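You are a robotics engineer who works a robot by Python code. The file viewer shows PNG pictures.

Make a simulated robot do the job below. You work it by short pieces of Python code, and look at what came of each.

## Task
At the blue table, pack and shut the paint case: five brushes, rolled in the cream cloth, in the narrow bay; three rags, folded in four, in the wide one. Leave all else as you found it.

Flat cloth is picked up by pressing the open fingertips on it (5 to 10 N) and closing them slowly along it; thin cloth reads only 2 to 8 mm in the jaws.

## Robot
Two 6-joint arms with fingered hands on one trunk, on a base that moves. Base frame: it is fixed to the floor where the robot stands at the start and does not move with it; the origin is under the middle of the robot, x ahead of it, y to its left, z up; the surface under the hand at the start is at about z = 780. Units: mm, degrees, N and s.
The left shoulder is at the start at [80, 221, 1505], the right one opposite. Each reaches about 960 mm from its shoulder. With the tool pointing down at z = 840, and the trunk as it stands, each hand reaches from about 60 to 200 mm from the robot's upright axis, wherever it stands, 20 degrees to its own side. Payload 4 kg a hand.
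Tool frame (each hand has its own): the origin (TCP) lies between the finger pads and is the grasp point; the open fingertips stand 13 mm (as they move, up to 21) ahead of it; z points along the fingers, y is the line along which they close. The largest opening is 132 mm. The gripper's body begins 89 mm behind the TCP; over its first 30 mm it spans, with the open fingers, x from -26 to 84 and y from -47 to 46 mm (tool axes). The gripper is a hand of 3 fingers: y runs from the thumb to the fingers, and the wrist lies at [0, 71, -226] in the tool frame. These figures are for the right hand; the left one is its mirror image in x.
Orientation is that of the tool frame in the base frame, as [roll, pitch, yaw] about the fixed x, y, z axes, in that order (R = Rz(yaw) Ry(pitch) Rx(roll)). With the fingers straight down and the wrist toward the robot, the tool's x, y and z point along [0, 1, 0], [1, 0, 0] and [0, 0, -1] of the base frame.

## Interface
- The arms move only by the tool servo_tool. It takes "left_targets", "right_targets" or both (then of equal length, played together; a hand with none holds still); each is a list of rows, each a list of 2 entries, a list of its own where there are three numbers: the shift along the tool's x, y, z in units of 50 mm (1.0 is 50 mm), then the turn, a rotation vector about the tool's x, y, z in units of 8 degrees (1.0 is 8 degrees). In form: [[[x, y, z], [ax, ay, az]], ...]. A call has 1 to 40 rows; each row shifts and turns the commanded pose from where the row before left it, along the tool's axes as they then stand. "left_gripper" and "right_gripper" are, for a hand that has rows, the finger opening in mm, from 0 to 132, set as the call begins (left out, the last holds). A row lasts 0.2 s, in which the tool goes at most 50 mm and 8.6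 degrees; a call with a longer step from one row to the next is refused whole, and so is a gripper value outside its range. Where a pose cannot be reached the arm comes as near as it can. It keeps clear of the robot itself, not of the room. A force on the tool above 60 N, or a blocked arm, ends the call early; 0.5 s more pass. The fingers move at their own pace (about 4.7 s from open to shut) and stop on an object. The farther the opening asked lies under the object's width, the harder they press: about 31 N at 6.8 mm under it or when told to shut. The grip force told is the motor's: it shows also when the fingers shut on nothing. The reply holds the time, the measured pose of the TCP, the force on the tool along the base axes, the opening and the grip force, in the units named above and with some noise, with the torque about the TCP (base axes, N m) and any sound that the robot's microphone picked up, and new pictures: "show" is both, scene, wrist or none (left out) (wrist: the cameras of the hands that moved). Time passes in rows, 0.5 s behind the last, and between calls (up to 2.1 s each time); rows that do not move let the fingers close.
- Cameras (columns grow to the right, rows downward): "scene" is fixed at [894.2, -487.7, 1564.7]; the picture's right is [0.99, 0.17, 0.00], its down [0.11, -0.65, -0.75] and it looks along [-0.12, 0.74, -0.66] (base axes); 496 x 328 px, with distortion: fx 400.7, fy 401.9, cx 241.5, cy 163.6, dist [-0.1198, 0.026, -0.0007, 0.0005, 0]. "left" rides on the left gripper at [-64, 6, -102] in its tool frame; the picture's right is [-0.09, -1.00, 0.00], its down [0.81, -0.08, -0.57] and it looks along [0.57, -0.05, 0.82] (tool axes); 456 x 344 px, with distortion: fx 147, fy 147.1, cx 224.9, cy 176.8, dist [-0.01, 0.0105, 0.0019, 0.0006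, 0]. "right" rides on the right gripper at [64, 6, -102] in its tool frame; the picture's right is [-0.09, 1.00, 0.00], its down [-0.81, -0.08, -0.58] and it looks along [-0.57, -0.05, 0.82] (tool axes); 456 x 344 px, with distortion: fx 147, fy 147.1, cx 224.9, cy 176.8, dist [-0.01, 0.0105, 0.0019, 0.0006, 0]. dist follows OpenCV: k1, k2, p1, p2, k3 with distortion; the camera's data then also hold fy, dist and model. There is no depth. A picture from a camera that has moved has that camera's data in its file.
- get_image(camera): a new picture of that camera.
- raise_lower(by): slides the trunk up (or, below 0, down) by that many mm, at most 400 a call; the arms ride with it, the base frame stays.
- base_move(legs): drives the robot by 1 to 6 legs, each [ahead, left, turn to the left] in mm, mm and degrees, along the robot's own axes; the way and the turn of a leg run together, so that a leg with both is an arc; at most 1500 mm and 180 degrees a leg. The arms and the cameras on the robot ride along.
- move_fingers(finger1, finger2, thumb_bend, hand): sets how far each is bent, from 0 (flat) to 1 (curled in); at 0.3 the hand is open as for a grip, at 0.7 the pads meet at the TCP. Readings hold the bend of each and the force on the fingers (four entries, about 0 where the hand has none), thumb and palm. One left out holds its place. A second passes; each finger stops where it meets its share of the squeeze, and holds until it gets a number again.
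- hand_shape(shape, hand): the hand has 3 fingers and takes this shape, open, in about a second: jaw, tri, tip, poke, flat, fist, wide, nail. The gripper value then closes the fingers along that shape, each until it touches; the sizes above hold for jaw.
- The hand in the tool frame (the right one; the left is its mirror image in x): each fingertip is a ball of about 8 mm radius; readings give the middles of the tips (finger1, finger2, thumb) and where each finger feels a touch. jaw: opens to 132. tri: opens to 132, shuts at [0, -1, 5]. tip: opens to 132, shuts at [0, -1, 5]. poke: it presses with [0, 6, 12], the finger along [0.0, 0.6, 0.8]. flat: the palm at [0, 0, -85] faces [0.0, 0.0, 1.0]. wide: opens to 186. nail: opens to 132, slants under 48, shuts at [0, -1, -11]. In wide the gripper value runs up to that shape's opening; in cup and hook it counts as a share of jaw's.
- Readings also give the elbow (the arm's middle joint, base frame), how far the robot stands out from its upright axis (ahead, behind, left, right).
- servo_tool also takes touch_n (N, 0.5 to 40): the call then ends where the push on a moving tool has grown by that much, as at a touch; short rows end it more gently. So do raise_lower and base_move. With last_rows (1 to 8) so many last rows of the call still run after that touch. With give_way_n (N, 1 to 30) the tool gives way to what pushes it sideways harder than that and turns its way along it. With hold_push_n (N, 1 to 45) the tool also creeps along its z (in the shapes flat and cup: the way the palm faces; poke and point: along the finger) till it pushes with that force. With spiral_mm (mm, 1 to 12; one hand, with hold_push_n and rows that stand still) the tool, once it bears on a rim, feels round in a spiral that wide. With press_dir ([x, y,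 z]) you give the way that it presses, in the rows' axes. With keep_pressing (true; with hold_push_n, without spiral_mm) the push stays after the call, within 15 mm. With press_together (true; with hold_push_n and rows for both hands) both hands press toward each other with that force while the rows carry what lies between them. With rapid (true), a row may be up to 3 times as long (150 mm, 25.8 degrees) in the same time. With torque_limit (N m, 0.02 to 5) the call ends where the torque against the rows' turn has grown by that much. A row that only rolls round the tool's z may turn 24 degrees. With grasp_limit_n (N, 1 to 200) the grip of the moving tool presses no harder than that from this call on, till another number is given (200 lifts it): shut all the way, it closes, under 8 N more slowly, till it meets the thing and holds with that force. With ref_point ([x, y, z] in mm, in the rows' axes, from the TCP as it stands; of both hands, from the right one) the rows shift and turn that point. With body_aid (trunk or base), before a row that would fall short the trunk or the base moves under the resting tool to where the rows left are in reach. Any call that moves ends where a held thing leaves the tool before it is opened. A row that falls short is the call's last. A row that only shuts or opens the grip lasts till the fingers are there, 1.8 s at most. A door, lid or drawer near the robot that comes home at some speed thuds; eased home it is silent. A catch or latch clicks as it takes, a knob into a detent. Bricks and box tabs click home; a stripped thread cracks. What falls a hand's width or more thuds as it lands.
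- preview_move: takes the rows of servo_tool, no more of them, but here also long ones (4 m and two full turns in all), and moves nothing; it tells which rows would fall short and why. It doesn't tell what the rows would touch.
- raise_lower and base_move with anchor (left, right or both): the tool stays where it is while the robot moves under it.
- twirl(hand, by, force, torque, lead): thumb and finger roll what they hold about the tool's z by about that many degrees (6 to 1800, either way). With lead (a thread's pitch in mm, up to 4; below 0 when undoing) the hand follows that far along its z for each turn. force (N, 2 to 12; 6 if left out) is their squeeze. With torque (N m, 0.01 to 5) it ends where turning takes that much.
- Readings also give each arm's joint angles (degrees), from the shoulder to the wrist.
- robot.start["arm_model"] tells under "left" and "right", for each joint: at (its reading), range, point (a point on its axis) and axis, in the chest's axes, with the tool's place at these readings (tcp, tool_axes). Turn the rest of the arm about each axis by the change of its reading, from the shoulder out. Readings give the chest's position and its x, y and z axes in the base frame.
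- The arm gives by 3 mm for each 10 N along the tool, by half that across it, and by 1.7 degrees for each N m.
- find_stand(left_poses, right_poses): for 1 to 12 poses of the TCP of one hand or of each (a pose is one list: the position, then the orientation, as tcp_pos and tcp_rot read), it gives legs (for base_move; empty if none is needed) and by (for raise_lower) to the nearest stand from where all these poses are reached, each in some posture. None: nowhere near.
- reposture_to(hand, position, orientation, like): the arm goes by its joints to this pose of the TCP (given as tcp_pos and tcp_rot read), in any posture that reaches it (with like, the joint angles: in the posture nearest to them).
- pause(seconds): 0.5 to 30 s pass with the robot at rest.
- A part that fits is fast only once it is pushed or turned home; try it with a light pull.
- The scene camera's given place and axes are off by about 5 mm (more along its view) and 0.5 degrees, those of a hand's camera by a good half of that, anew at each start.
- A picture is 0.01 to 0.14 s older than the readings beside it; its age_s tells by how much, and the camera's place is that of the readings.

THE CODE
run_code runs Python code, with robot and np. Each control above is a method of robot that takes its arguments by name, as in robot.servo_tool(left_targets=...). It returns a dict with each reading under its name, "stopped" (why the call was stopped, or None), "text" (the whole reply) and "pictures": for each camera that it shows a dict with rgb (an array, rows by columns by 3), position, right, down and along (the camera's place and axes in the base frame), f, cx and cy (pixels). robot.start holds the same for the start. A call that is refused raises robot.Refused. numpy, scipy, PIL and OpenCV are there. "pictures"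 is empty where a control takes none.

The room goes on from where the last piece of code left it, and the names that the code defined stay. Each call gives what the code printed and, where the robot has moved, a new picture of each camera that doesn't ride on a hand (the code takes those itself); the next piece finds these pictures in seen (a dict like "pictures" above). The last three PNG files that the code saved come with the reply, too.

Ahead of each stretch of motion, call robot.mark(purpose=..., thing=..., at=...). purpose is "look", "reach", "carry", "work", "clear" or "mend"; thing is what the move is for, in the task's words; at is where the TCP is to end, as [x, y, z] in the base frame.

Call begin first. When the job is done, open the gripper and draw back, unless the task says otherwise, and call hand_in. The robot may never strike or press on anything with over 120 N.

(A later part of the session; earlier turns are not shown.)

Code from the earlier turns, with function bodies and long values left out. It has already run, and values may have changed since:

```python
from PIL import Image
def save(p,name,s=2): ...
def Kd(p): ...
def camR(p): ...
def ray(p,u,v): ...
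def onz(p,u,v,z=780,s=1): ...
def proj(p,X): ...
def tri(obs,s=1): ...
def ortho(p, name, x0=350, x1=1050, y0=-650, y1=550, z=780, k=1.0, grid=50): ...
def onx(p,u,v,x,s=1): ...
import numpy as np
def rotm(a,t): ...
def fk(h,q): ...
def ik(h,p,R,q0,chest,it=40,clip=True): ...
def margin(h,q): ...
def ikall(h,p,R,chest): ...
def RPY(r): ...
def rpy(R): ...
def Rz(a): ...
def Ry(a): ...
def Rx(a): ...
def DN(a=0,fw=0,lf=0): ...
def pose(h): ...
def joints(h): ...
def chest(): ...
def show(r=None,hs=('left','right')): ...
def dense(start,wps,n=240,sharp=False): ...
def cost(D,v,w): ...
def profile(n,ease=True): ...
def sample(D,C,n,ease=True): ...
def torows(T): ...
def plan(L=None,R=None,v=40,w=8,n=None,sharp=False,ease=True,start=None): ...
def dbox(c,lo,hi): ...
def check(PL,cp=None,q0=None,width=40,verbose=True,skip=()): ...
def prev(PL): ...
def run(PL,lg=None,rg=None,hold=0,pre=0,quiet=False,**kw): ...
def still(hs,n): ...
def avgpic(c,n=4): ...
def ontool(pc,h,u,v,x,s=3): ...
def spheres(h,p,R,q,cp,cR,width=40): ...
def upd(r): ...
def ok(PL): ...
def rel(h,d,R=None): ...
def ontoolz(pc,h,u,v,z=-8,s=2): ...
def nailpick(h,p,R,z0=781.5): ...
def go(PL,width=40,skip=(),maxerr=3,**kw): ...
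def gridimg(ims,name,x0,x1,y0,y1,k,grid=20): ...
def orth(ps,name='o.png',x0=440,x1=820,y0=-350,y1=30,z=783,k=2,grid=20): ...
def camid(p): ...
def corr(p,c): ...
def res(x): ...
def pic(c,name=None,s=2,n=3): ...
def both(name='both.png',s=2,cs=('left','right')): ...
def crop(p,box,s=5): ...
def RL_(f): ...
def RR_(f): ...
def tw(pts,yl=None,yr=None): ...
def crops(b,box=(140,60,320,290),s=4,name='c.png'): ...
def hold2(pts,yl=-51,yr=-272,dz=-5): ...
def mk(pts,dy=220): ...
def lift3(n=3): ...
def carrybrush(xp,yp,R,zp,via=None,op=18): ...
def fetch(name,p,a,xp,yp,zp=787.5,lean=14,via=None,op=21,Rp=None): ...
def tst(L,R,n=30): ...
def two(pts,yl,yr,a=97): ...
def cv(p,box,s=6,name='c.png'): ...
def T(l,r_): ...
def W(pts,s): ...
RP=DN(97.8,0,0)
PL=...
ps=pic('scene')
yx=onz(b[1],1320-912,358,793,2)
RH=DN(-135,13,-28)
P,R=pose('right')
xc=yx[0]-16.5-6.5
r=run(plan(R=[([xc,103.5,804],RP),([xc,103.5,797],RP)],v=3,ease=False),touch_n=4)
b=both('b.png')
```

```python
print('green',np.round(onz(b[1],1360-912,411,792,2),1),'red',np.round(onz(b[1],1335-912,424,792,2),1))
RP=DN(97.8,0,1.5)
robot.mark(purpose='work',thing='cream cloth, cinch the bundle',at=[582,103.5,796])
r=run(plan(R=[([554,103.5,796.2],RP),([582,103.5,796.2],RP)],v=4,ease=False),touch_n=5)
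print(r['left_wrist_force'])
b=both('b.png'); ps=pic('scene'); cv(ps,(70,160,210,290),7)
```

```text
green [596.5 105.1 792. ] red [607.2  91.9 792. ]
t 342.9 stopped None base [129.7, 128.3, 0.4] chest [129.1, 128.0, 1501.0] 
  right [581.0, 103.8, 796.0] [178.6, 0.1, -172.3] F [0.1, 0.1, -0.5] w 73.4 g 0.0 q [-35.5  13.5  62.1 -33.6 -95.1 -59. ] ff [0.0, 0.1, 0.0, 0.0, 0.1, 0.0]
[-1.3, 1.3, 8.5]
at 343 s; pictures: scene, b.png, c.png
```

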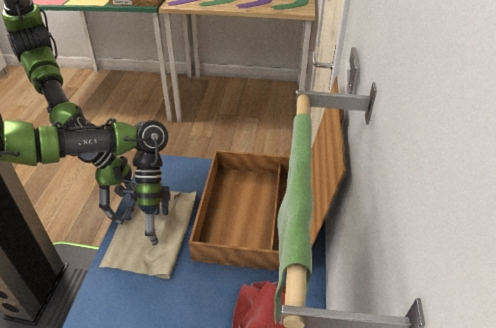

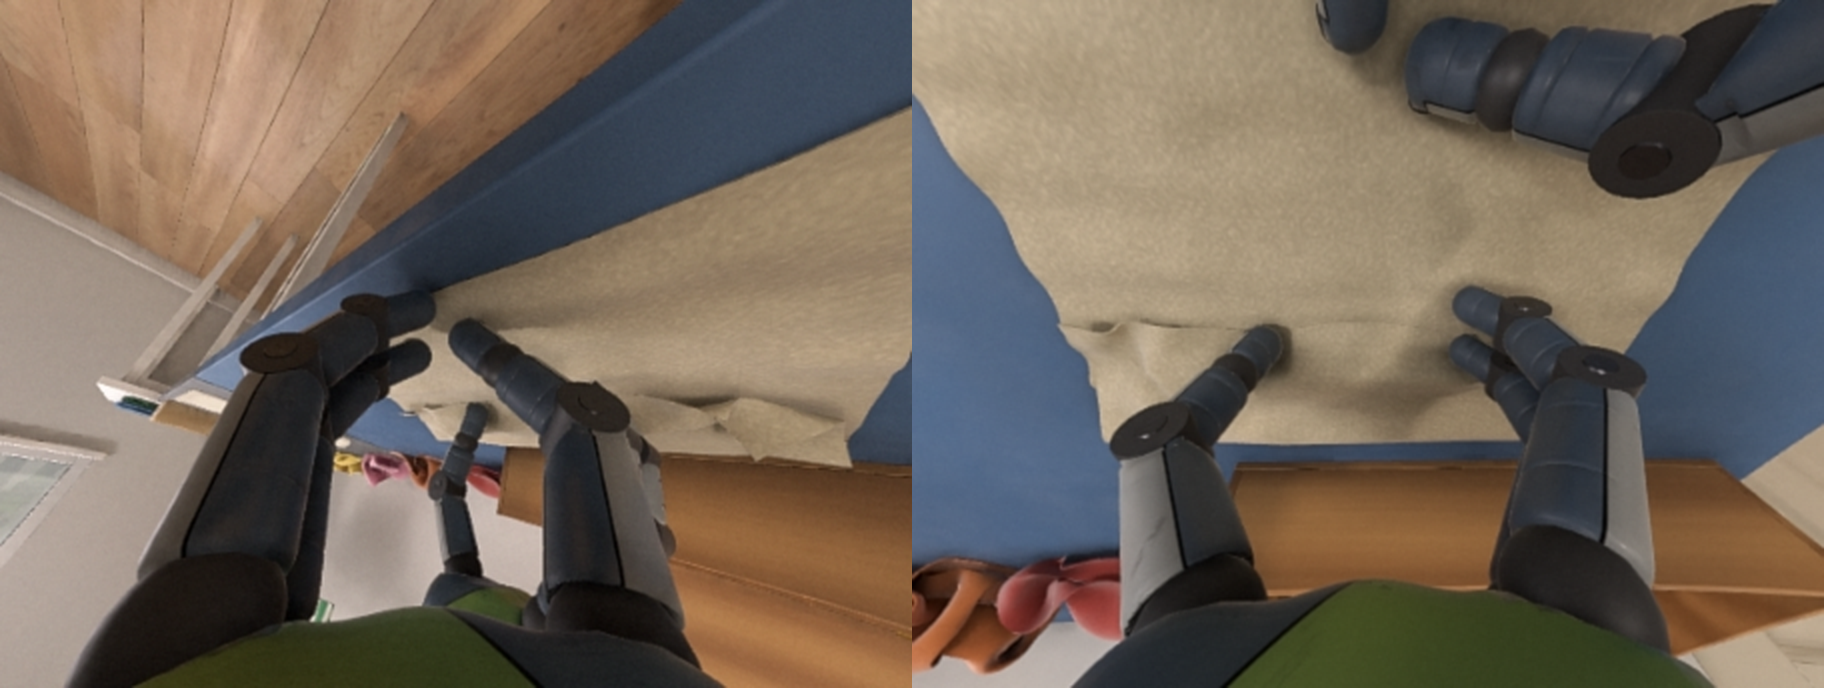

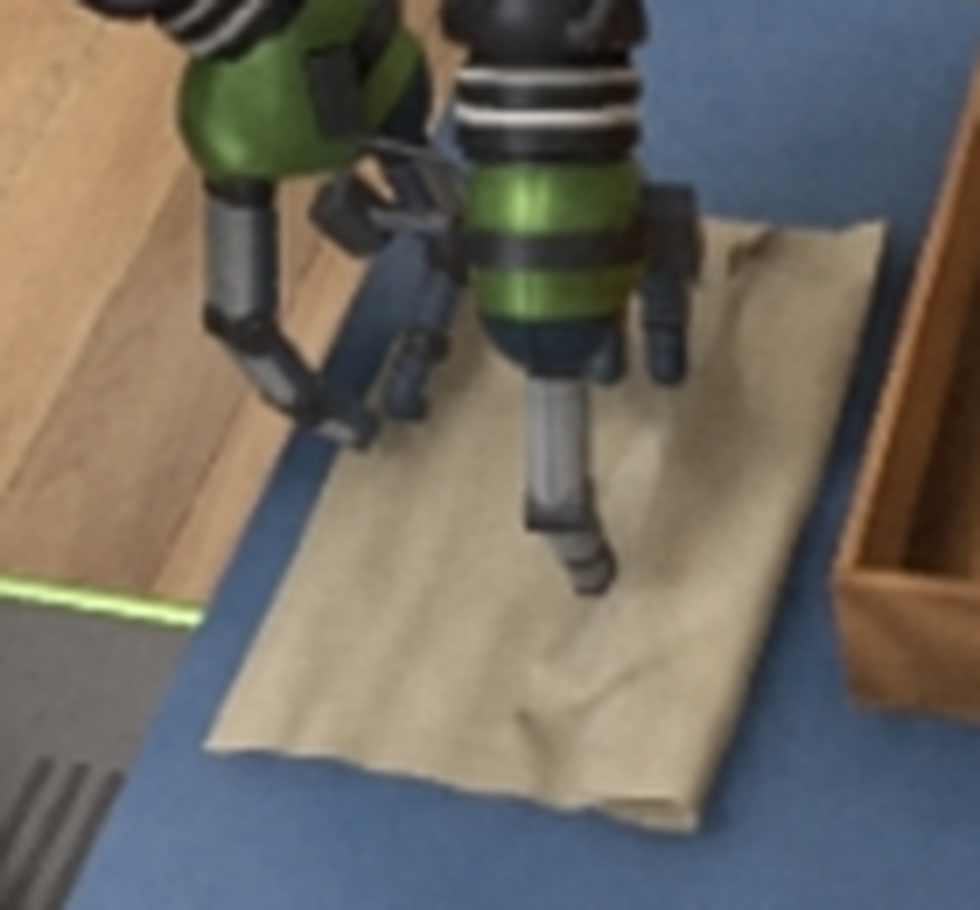

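```python
S=lambda u,v,z: np.round(onz(ps,70+u/7,160+v/7,z)[:2])
print('far',S(695,825,784),S(800,520,787),S(882,225,787),'near',S(207,748,782),S(330,470,782))
print('edge',[np.round(onz(b[1],u-912,v,783,2)[:2]) for u,v in [(1200,328),(1340,322),(1420,322)]])
print('far top',[np.round(onz(b[1],u-912,v,z,2)[:2]) for u,v,z in [(1340,441,793),(1340,441,800)]])
ims=[np.array(Image.fromarray(b[0]['rgb'][185:245,190:440]).resize((1750,420),Image.LANCZOS)),np.array(Image.fromarray(b[1]['rgb'][145:240,65:315]).resize((1750,665),Image.LANCZOS))]
Image.fromarray(np.vstack(ims)).save('c.png')
```

```text
far [652. -31.] [654.  92.] [647. 237.] near [482. -31.] [478.  88.]
edge [array([584.,  32.]), array([579.,  95.]), array([577., 131.])]
far top [array([648.,  95.]), array([640.,  96.])]
at 343 s; pictures: c.png
```

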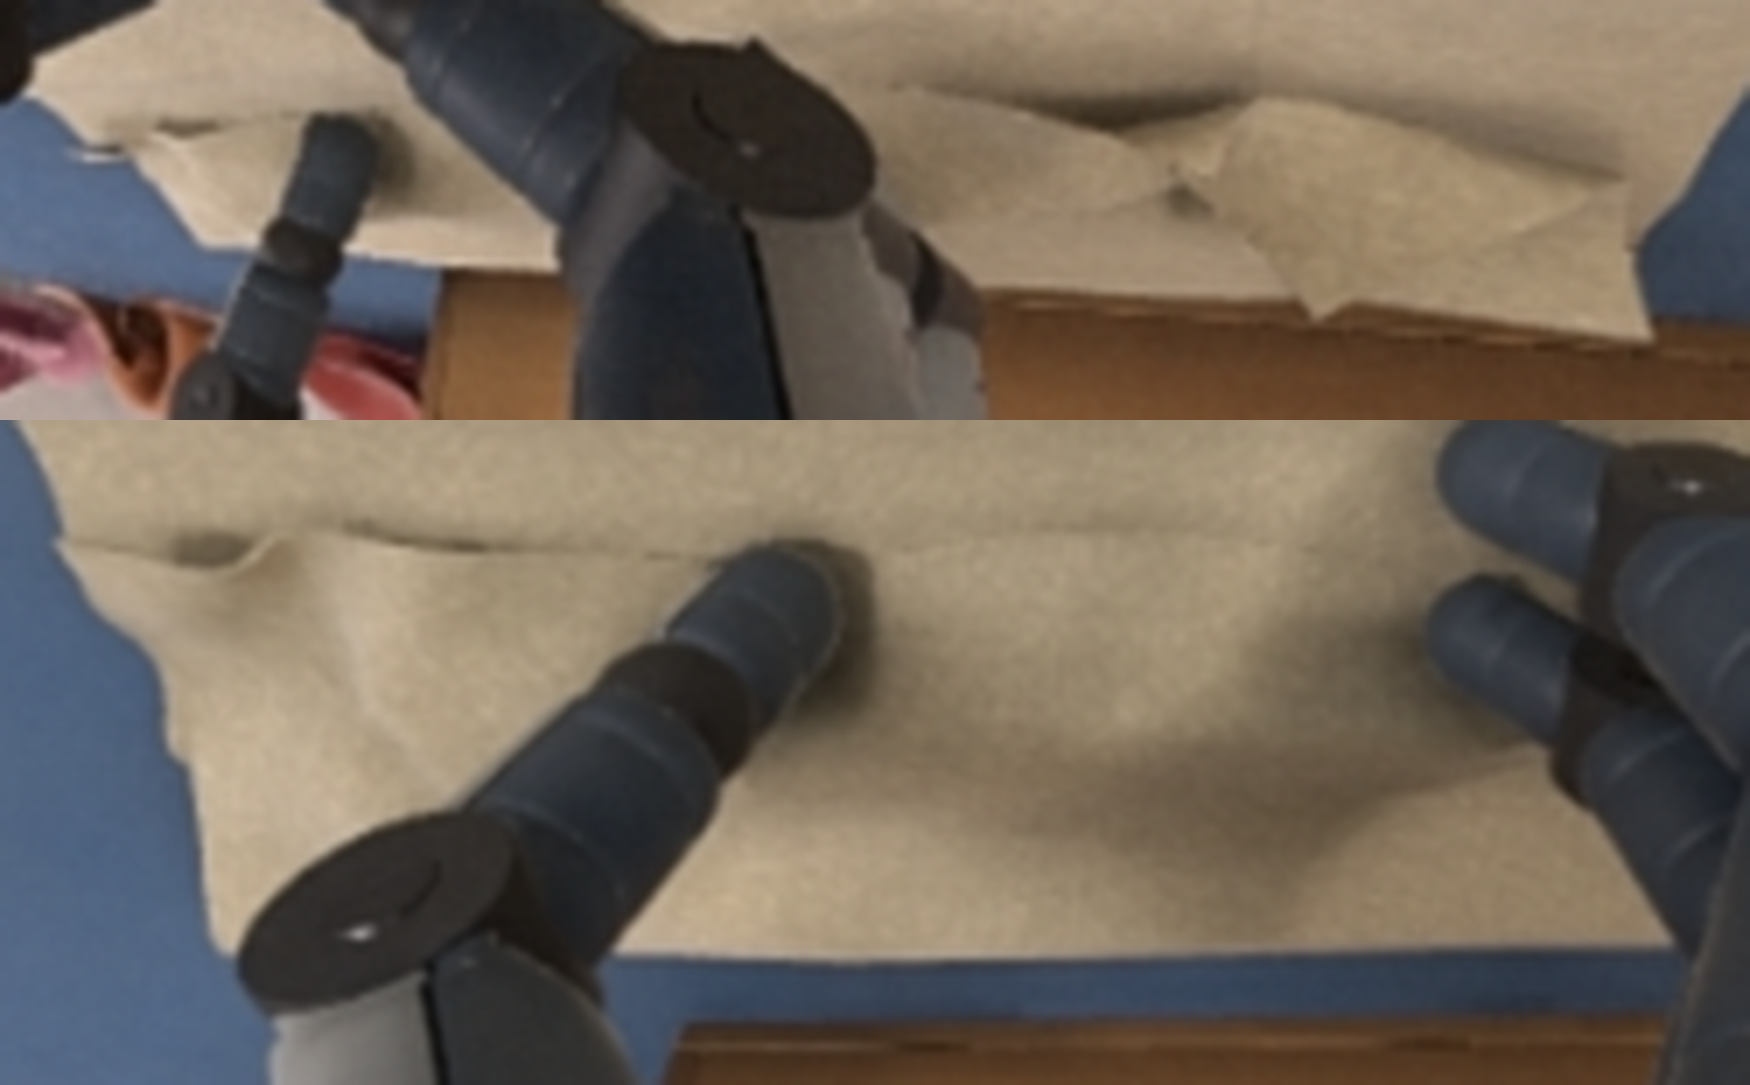

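```python
r=run(plan(R=[([607,104,796.2],DN(98.5,0,1.5))],v=3.5,ease=False),touch_n=5)
print(r['left_wrist_force'])
b=both('b.png'); ps=pic('scene'); cv(ps,(70,160,210,290),7)
```

```text
t 345.0 stopped None base [129.7, 128.3, 0.4] chest [129.8, 128.0, 1500.9] 
  right [607.2, 104.0, 796.4] [178.4, -0.1, -171.4] F [-0.8, 0.4, -0.1] w 74.5 g 0.0 q [-33.5  17.3  56.9 -34.1 -92.4 -60.6] ff [0.1, 0.1, 0.1, 0.0, 0.1, 0.1]
[-0.8, 1.8, 6.8]
at 345 s; pictures: scene, b.png, c.png
```

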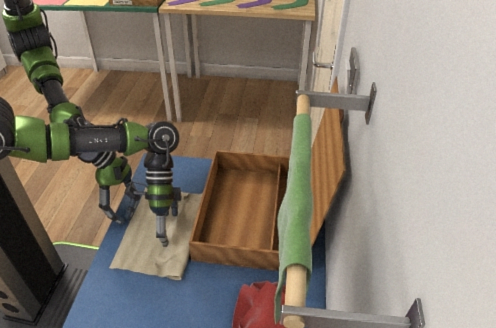

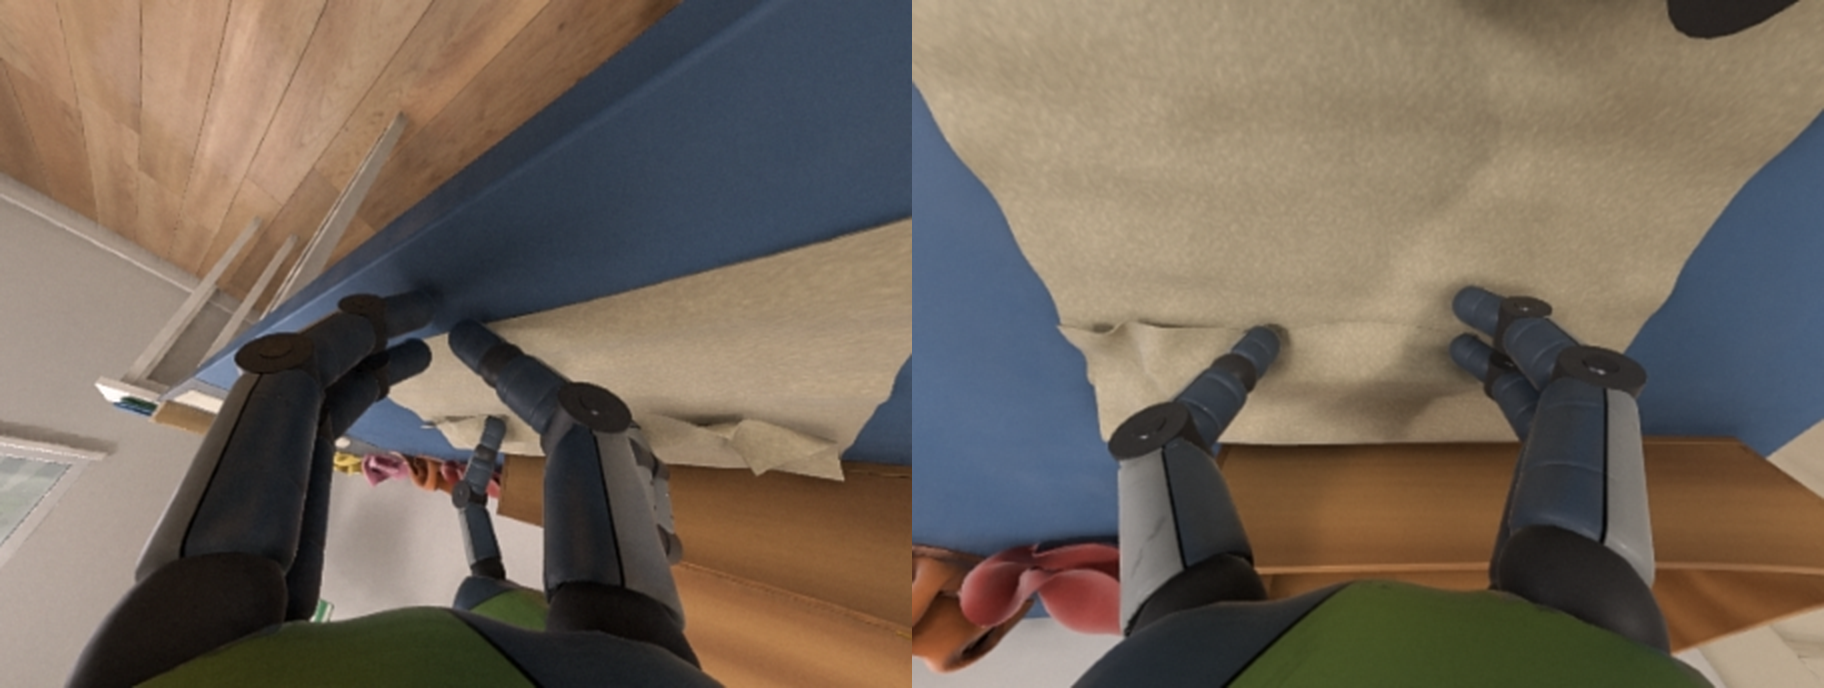

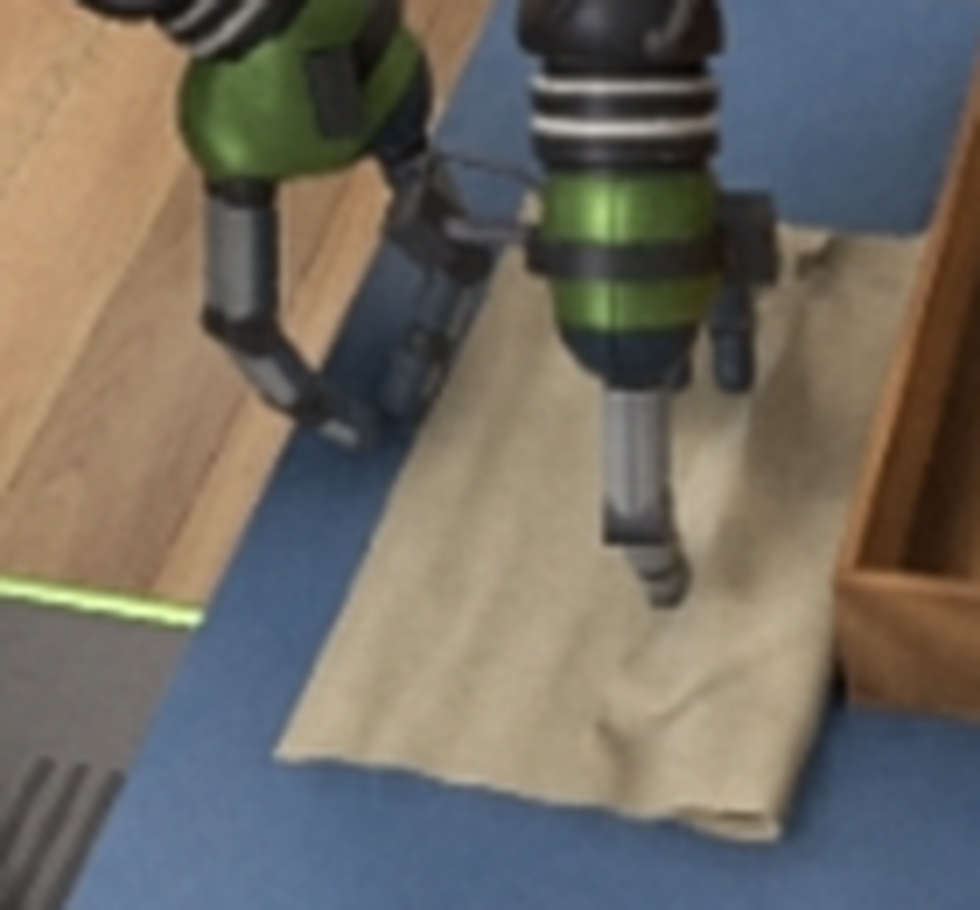

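```python
S=lambda u,v,z: np.round(onz(ps,70+u/7,160+v/7,z)[:2])
print('far',S(780,835,784),S(832,620,787),'near',S(275,756,782),S(420,440,782),S(530,200,782))
robot.mark(purpose='reach',thing='cream cloth, near corners',at=[518,-8,804])
RL,RR=DN(-97,3,-5),DN(97,3,5)
PL=plan(R=[([600,104,806],DN(98,0,1.5)),([590,90,835],DN(97,1,4)),([530,5,830],RR),([518,-8,808],RR)],L=[([483,120,815],DN(-133,13,-27)),([490,185,830],DN(-115,8,-18)),([506,216,822],RL),([508,215,808],RL)],n=13)
r=go(PL,width=30,lg=23,rg=23)
b=both('b.png'); ps=pic('scene'); orth([b[0],b[1],ps],name='o.png',x0=460,x1=700,y0=-60,y1=260,z=782,k=2)
```

```text
far [680. -30.] [676.  53.] near [506. -30.] [505. 108.] [504. 232.]
left rows 13 ikerr 0.3 margin 19 maxstep 4 qend [-33.  -5.  87. -33. -95. -62.] {}
right rows 13 ikerr 0.2 margin 16 maxstep 6 qend [-25.  -8.  89. -34. -91. -68.] {}
  arms gap (-28, 12, 'wrist', 'wrist')
t 348.0 stopped None base [129.7, 128.3, 0.4] chest [129.9, 127.1, 1500.9] 
  left [508.3, 214.5, 806.3] [175.5, -3.6, -6.9] F [0.9, 0.6, 0.5] w 22.3 g 0.1 q [-33.8  -5.4  87.1 -33.  -95.3 -61.4] ff [0.0, 0.0, 0.1, 0.1, 0.0, 0.0]
  right [518.5, -8.0, 806.9] [175.6, 3.5, -173.2] F [0.2, 1.2, -1.3] w 22.3 g 0.0 q [-25.   -8.1  89.8 -34.6 -91.  -68.1] ff [0.0, 0.0, 0.0, 0.0, 0.0, 0.0]
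at 348 s; pictures: scene, b.png, o.png
```

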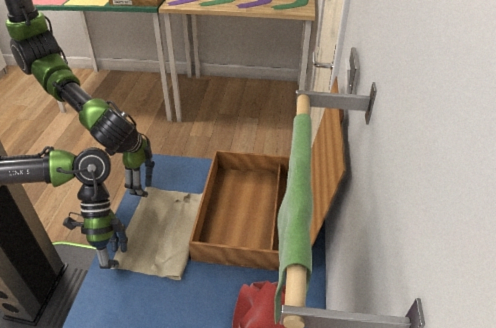

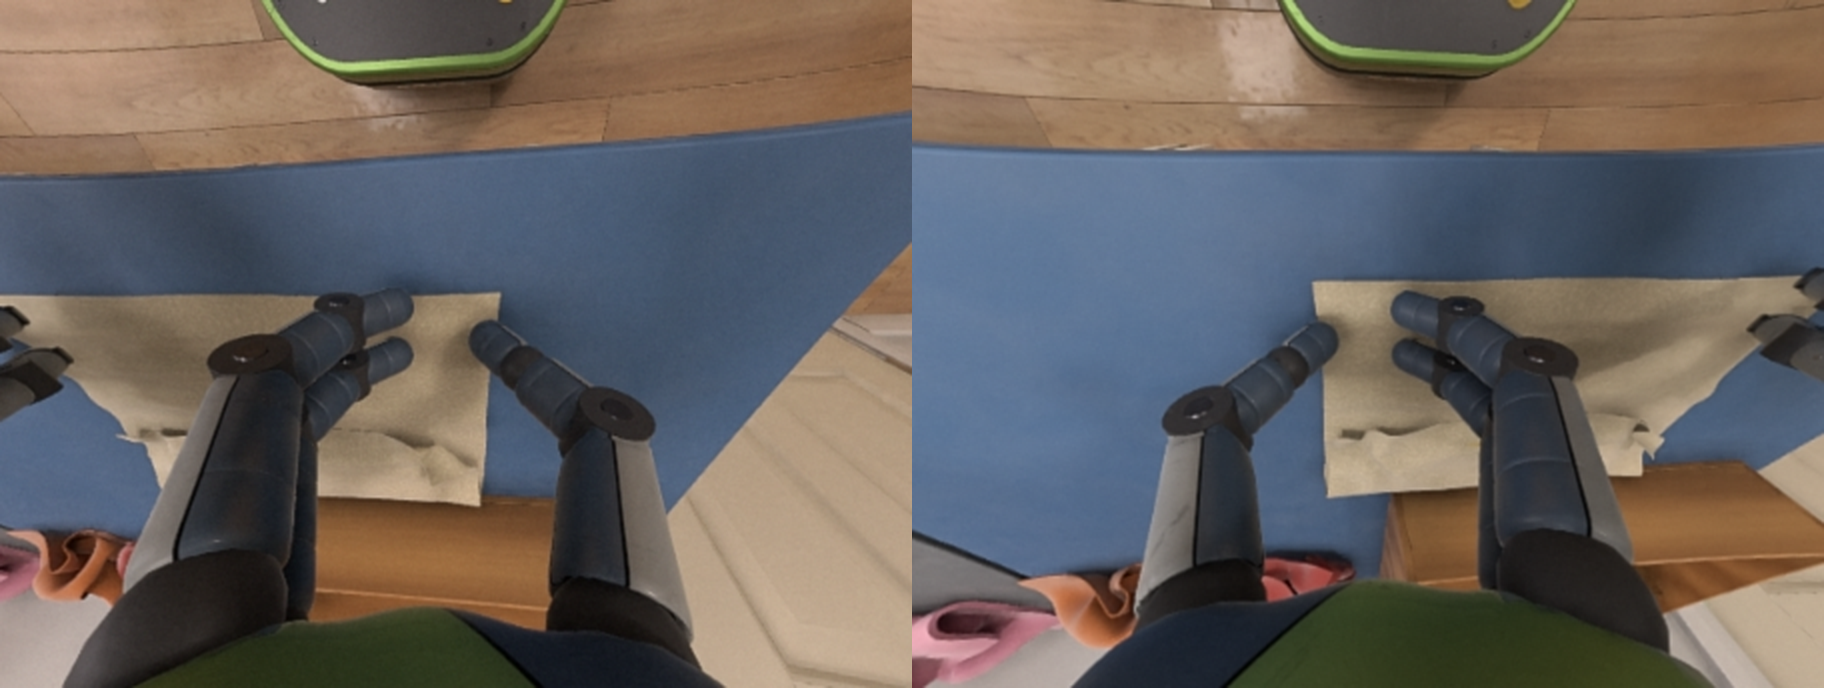

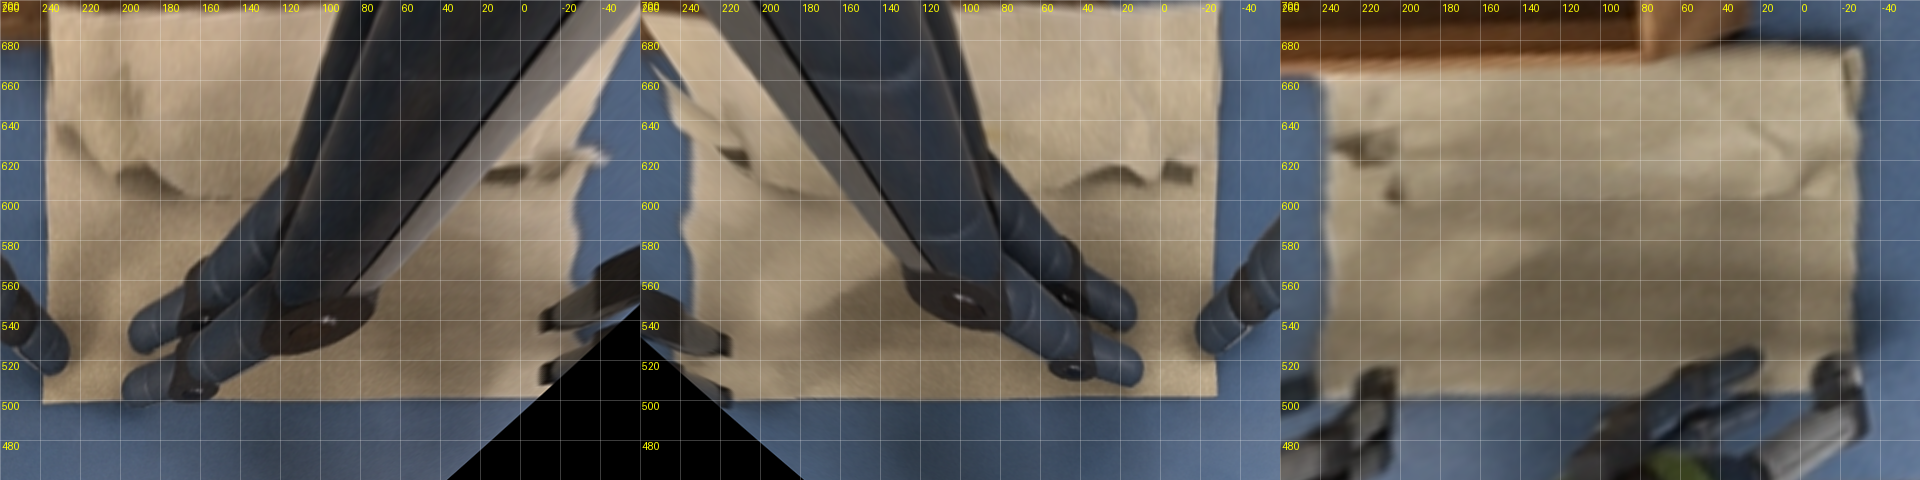

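```python
PL=plan(L=[([507,214.5,800],RL),([507,214.5,789],RL)],R=[([510.5,-4.5,800],RR),([510.5,-4.5,789],RR)],v=3.5,w=3,ease=False,sharp=True)
r=go(PL,width=23,touch_n=3,quiet=True)
robot.mark(purpose='work',thing='cream cloth, pinch near corners',at=[510,4,795])
r=run(still(['left','right'],2),hold_push_n=6.5,quiet=True)
pL,_=pose('left'); pR,_=pose('right')
PL=plan(L=[(pL+[0,-9,0],DN(-97,3,-7))],R=[(pR+[0,9,0],DN(97,3,7))],n=4,ease=False)
if ok(PL): r=run(PL,hold=2,lg=0,rg=0,hold_push_n=6.5,grasp_limit_n=20)
b=both('b.png')
```

```text
left rows 7 ikerr 0.0 margin 20 maxstep 1 qend [-33.  -4.  83. -33. -93. -60.] {}
right rows 7 ikerr 0.0 margin 24 maxstep 1 qend [-26.  -8.  86. -34. -89. -66.] {}
  arms gap (-31, 5, 'wrist', 'wrist')
t 352.7 stopped None base [129.7, 128.3, 0.4] chest [129.0, 126.9, 1500.9] 
  left [507.5, 205.5, 795.6] [173.1, -3.7, -6.7] F [0.3, 1.3, 5.7] w 0.0 g 19.9 q [-33.6  -5.   85.1 -30.9 -92.8 -60.3] ff [3.5, 0.0, 0.0, 0.0, 4.3, 0.1]
  right [510.9, 4.8, 795.2] [173.1, 3.7, -173.2] F [1.1, 0.1, 4.8] w 0.0 g 19.4 q [-26.   -8.3  88.3 -32.2 -89.1 -66.1] ff [0.0, 0.0, 0.0, 0.1, 0.1, 0.0]
at 353 s; pictures: scene, b.png
```

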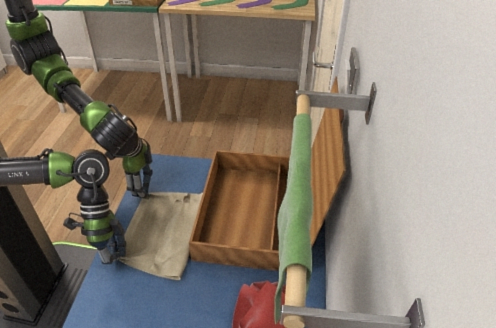

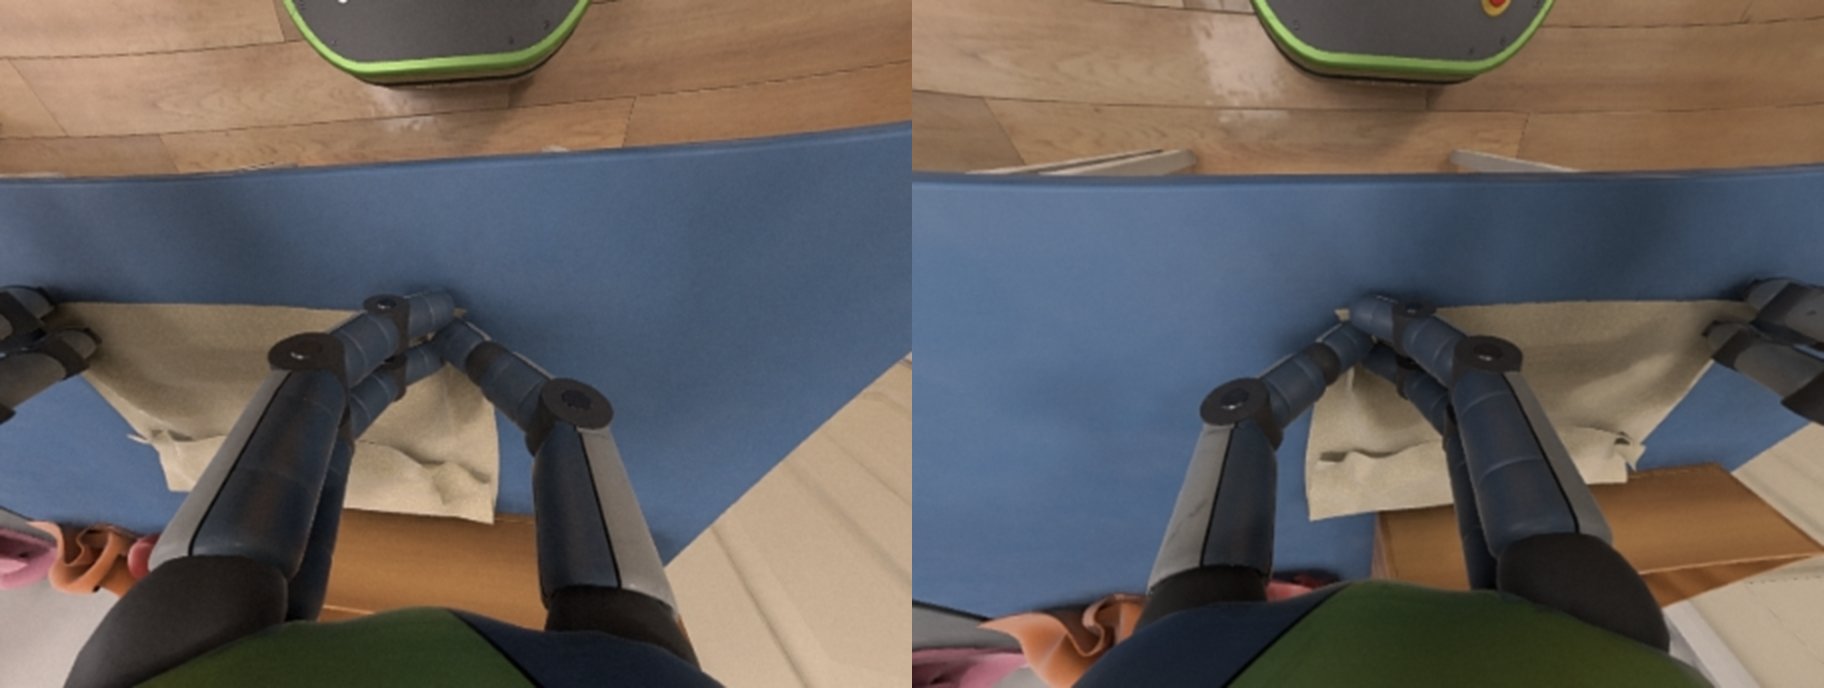

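```python
def two2(pts,yl=205.5,yr=4.8,a=97,dx=3.4):
    return [([x,yl,z],DN(-a,fw,-t)) for x,z,fw,t in pts],[([x+dx,yr,z],DN(a,fw,t)) for x,z,fw,t in pts]
robot.mark(purpose='work',thing='cream cloth, wrap the near end over the bundle',at=[590,5,850])
L,R=two2([(500,801,3,8),(448,803,4,10)])
PL1=plan(L=L,R=R,v=11,w=3)
L,R=two2([(468,838,4,11),(515,868,1,12),(555,870,-4,12),(588,851,-10,12)])
PL2=plan(L=L,R=R,v=14,w=3,start={h:PL1[h][-1] for h in PL1})
PL={h:PL1[h]+PL2[h][1:] for h in PL1}
r=go(PL,width=0)
b=both('b.png'); ps=pic('scene'); cv(ps,(70,150,210,290),7)
```

```text
left rows 22 ikerr 0.3 margin 13 maxstep 5 qend [ -22.   11.   76.  -25. -100.  -81.] {}
right rows 22 ikerr 0.3 margin 15 maxstep 5 qend [-16.   9.  79. -26. -98. -86.] {}
  arms gap (-32, 0, 'wrist', 'wrist')
t 357.6 stopped None base [129.7, 128.3, 0.4] chest [131.5, 127.0, 1500.9] 
  left [587.8, 205.6, 849.3] [166.6, 8.0, -9.1] F [0.7, 0.2, 0.1] w 0.0 g 20.3 q [ -22.3    9.7   77.7  -24.6 -100.2  -80.8] ff [0.0, 0.1, 0.0, 0.1, 0.0, 0.1]
  right [591.8, 3.9, 849.5] [166.6, -7.8, -171.4] F [-0.1, 0.4, -0.6] w 0.0 g 19.9 q [-15.8   7.3  80.7 -25.7 -98.4 -85.9] ff [0.0, 0.0, 0.1, 0.1, 0.0, 0.1]
at 358 s; pictures: scene, b.png, c.png
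```

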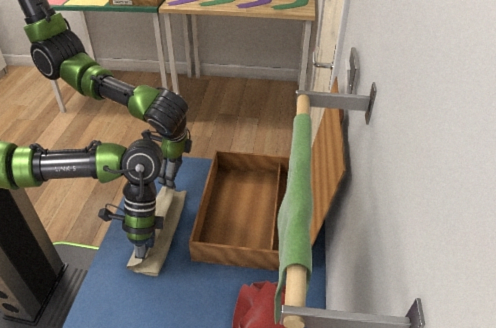

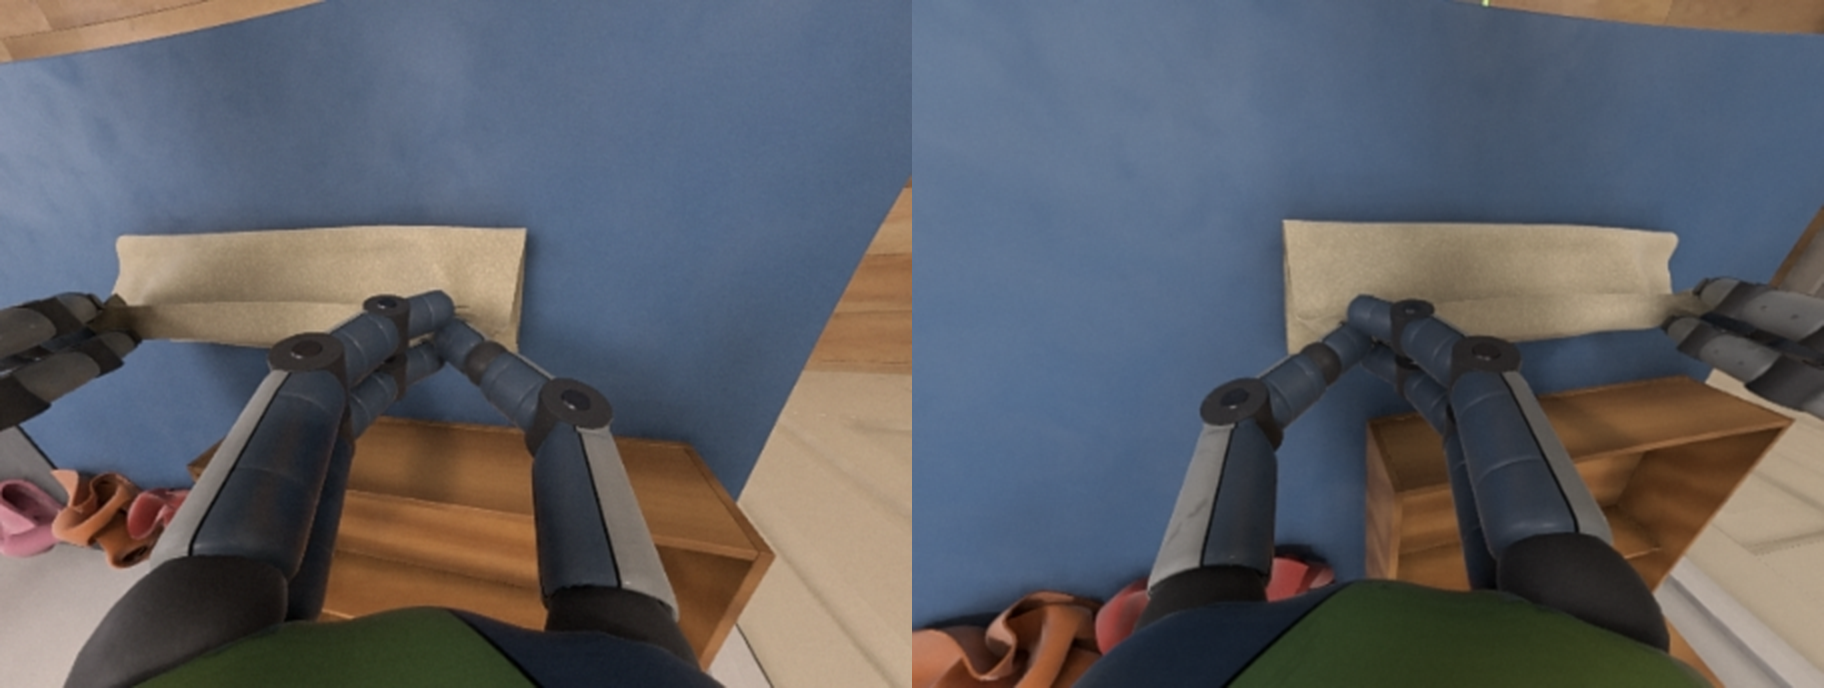

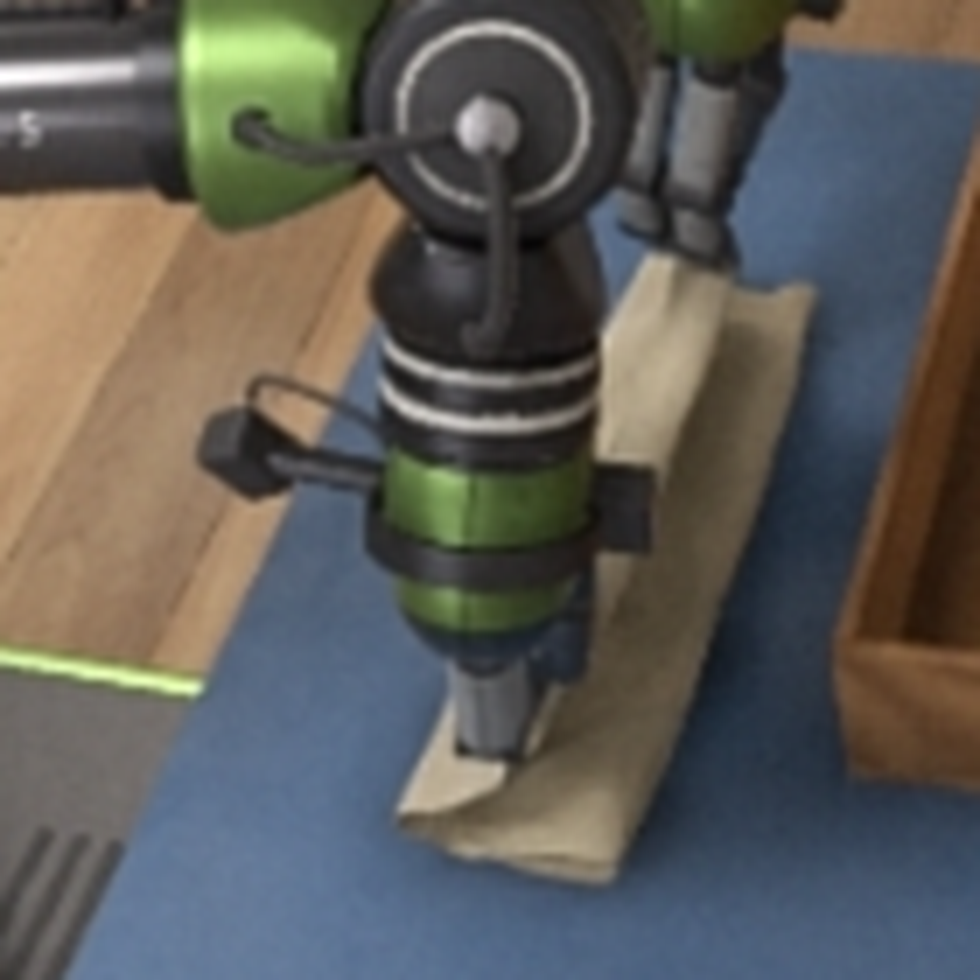

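```python
print('L corner',tri([(b[0],526,229),(b[1],764,235)],2))
print('R corner',tri([(b[0],118,238),(b[1],372,220)],2))
S=lambda u,v,z: np.round(onz(ps,70+u/7,150+v/7,z)[:2])
print('far',S(615,878,784),S(715,640,787),S(815,290,788))
print('R corner scene',tri([(b[1],372/2,220/2),(ps,70+398/7,150+815/7)],1))
for z in (790,800): print(z,np.round(onz(b[0],300,230,z,2)),np.round(onz(b[1],1480-912,223,z,2)))
cv(ps,(115,245,175,285),16)
```

```text
L corner (array([549.5, 237.5, 792.5]), [0.4, 0.4])
R corner (array([547.4, -24.4, 796.7]), [0.9, 0.9])
far [625. -30.] [631.  66.] [621. 234.]
R corner scene (array([547.7, -23.6, 789.7]), [1.1, 1.1])
790 [547. 108. 790.] [545.  88. 790.]
800 [546. 115. 800.] [545.  81. 800.]
at 358 s; pictures: c.png
```

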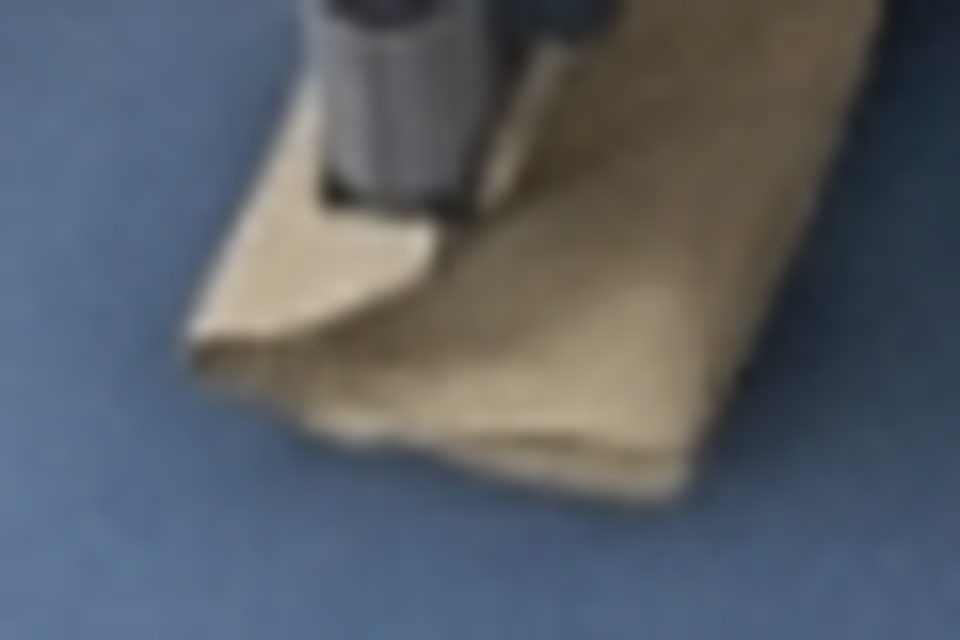

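```python
robot.mark(purpose='work',thing='cream cloth, wrap the near end over the bundle',at=[638,5,814])
L,R=two2([(616,829,-11,12),(635,814,-10,11)])
r=go(plan(L=L,R=R,v=8,w=3),width=0)
b=both('b.png'); ps=pic('scene'); cv(ps,(110,230,190,290),12)
```

```text
left rows 10 ikerr 0.2 margin 16 maxstep 3 qend [-20.  21.  56. -26. -90. -78.] {}
right rows 10 ikerr 0.2 margin 17 maxstep 3 qend [-15.  18.  60. -27. -89. -83.] {}
  arms gap (-9, 10, 'wrist', 'wrist')
t 360.0 stopped None base [129.7, 128.3, 0.4] chest [131.9, 127.1, 1500.9] 
  left [634.7, 206.2, 813.9] [167.6, 8.6, -9.0] F [0.0, 0.5, 0.2] w 0.0 g 19.9 q [-20.5  19.6  57.7 -25.4 -91.1 -78.2] ff [0.0, 0.1, 0.1, 0.0, 0.0, 0.1]
  right [637.9, 4.8, 813.8] [167.8, -8.7, -171.0] F [-0.7, 1.7, -1.1] w 0.0 g 20.4 q [-14.9  17.1  61.3 -26.7 -90.1 -83.1] ff [0.0, 0.0, 0.1, 0.0, 0.0, 0.0]
at 360 s; pictures: scene, b.png, c.png
```

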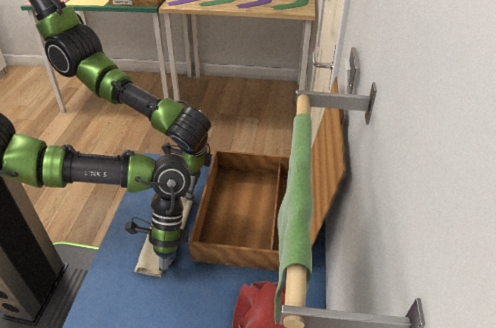

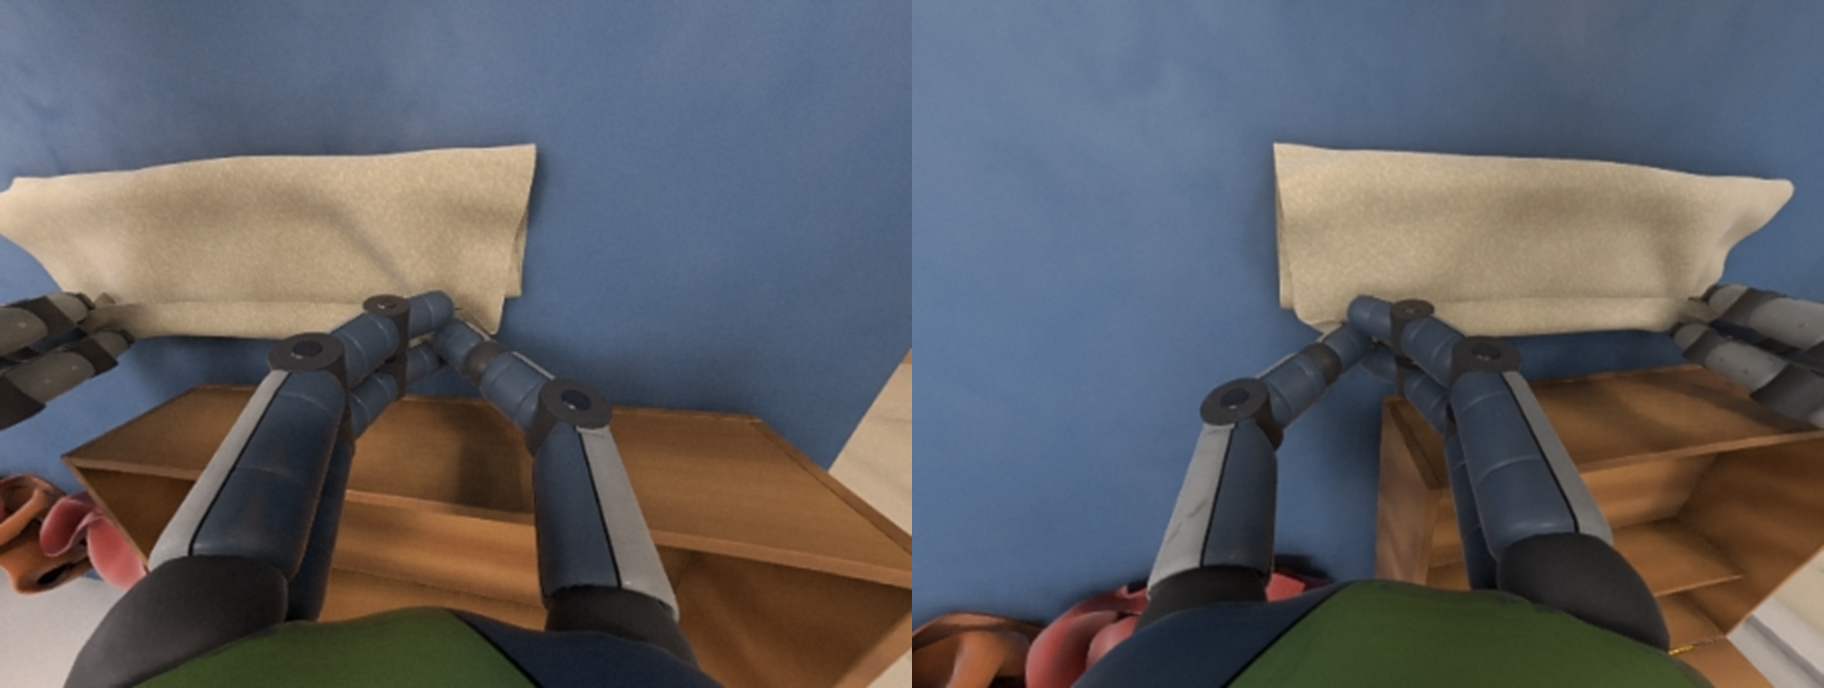

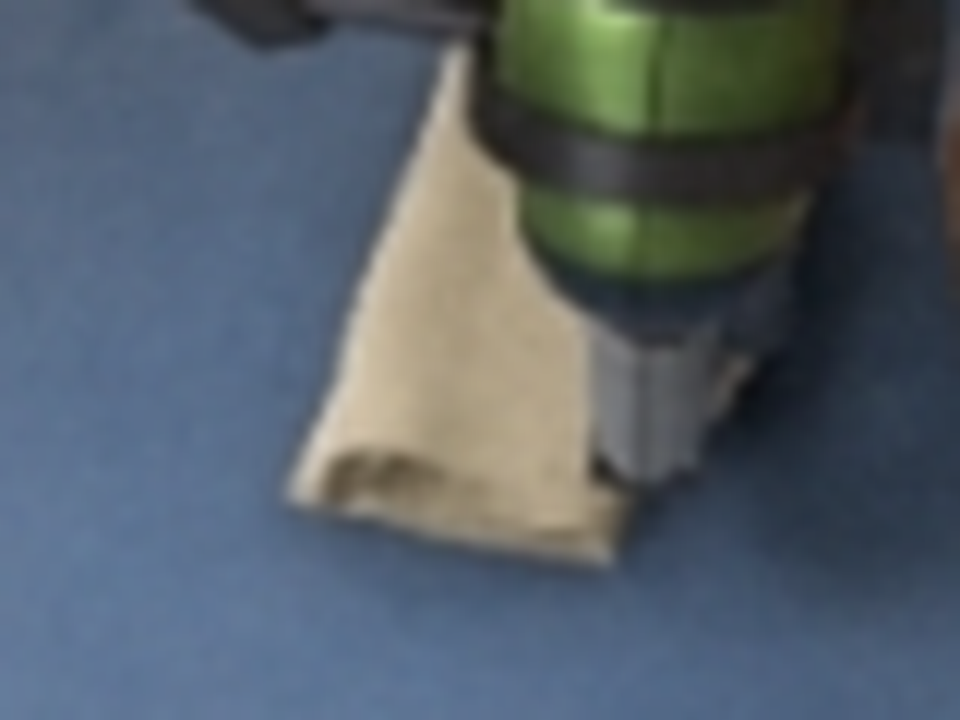

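```python
for z in (790,800): print(z,'front',[np.round(onz(b[0],u,v,z,2)[:2]) for u,v in [(535,145),(300,156),(15,178)]],[np.round(onz(b[1],u-912,v,z,2)[:2]) for u,v in [(1274,143),(1500,157),(1788,182)]])
print('far corners',np.round(onz(b[0],521,296,786,2)),np.round(onz(b[1],1280-912,309,784,2)))
print('bulge',np.round(onz(b[0],230,339,803,2)),np.round(onz(b[1],1560-912,336,803,2)),'lip edge',np.round(onz(b[0],230,303,806,2)),np.round(onz(b[1],1560-912,298,806,2)))
```

```text
790 front [array([567., 239.]), array([564., 144.]), array([566., -15.])] [array([566., -26.]), array([564.,  68.]), array([567., 234.])]
800 front [array([568., 238.]), array([566., 151.]), array([568.,   4.])] [array([568., -25.]), array([566.,  62.]), array([569., 215.])]
far corners [623. 238. 786.] [631. -29. 784.]
bulge [643.  90. 803.] [643. 115. 803.] lip edge [623. 102. 806.] [622. 105. 806.]
at 360 s; pictures: none, as the robot has not moved
```

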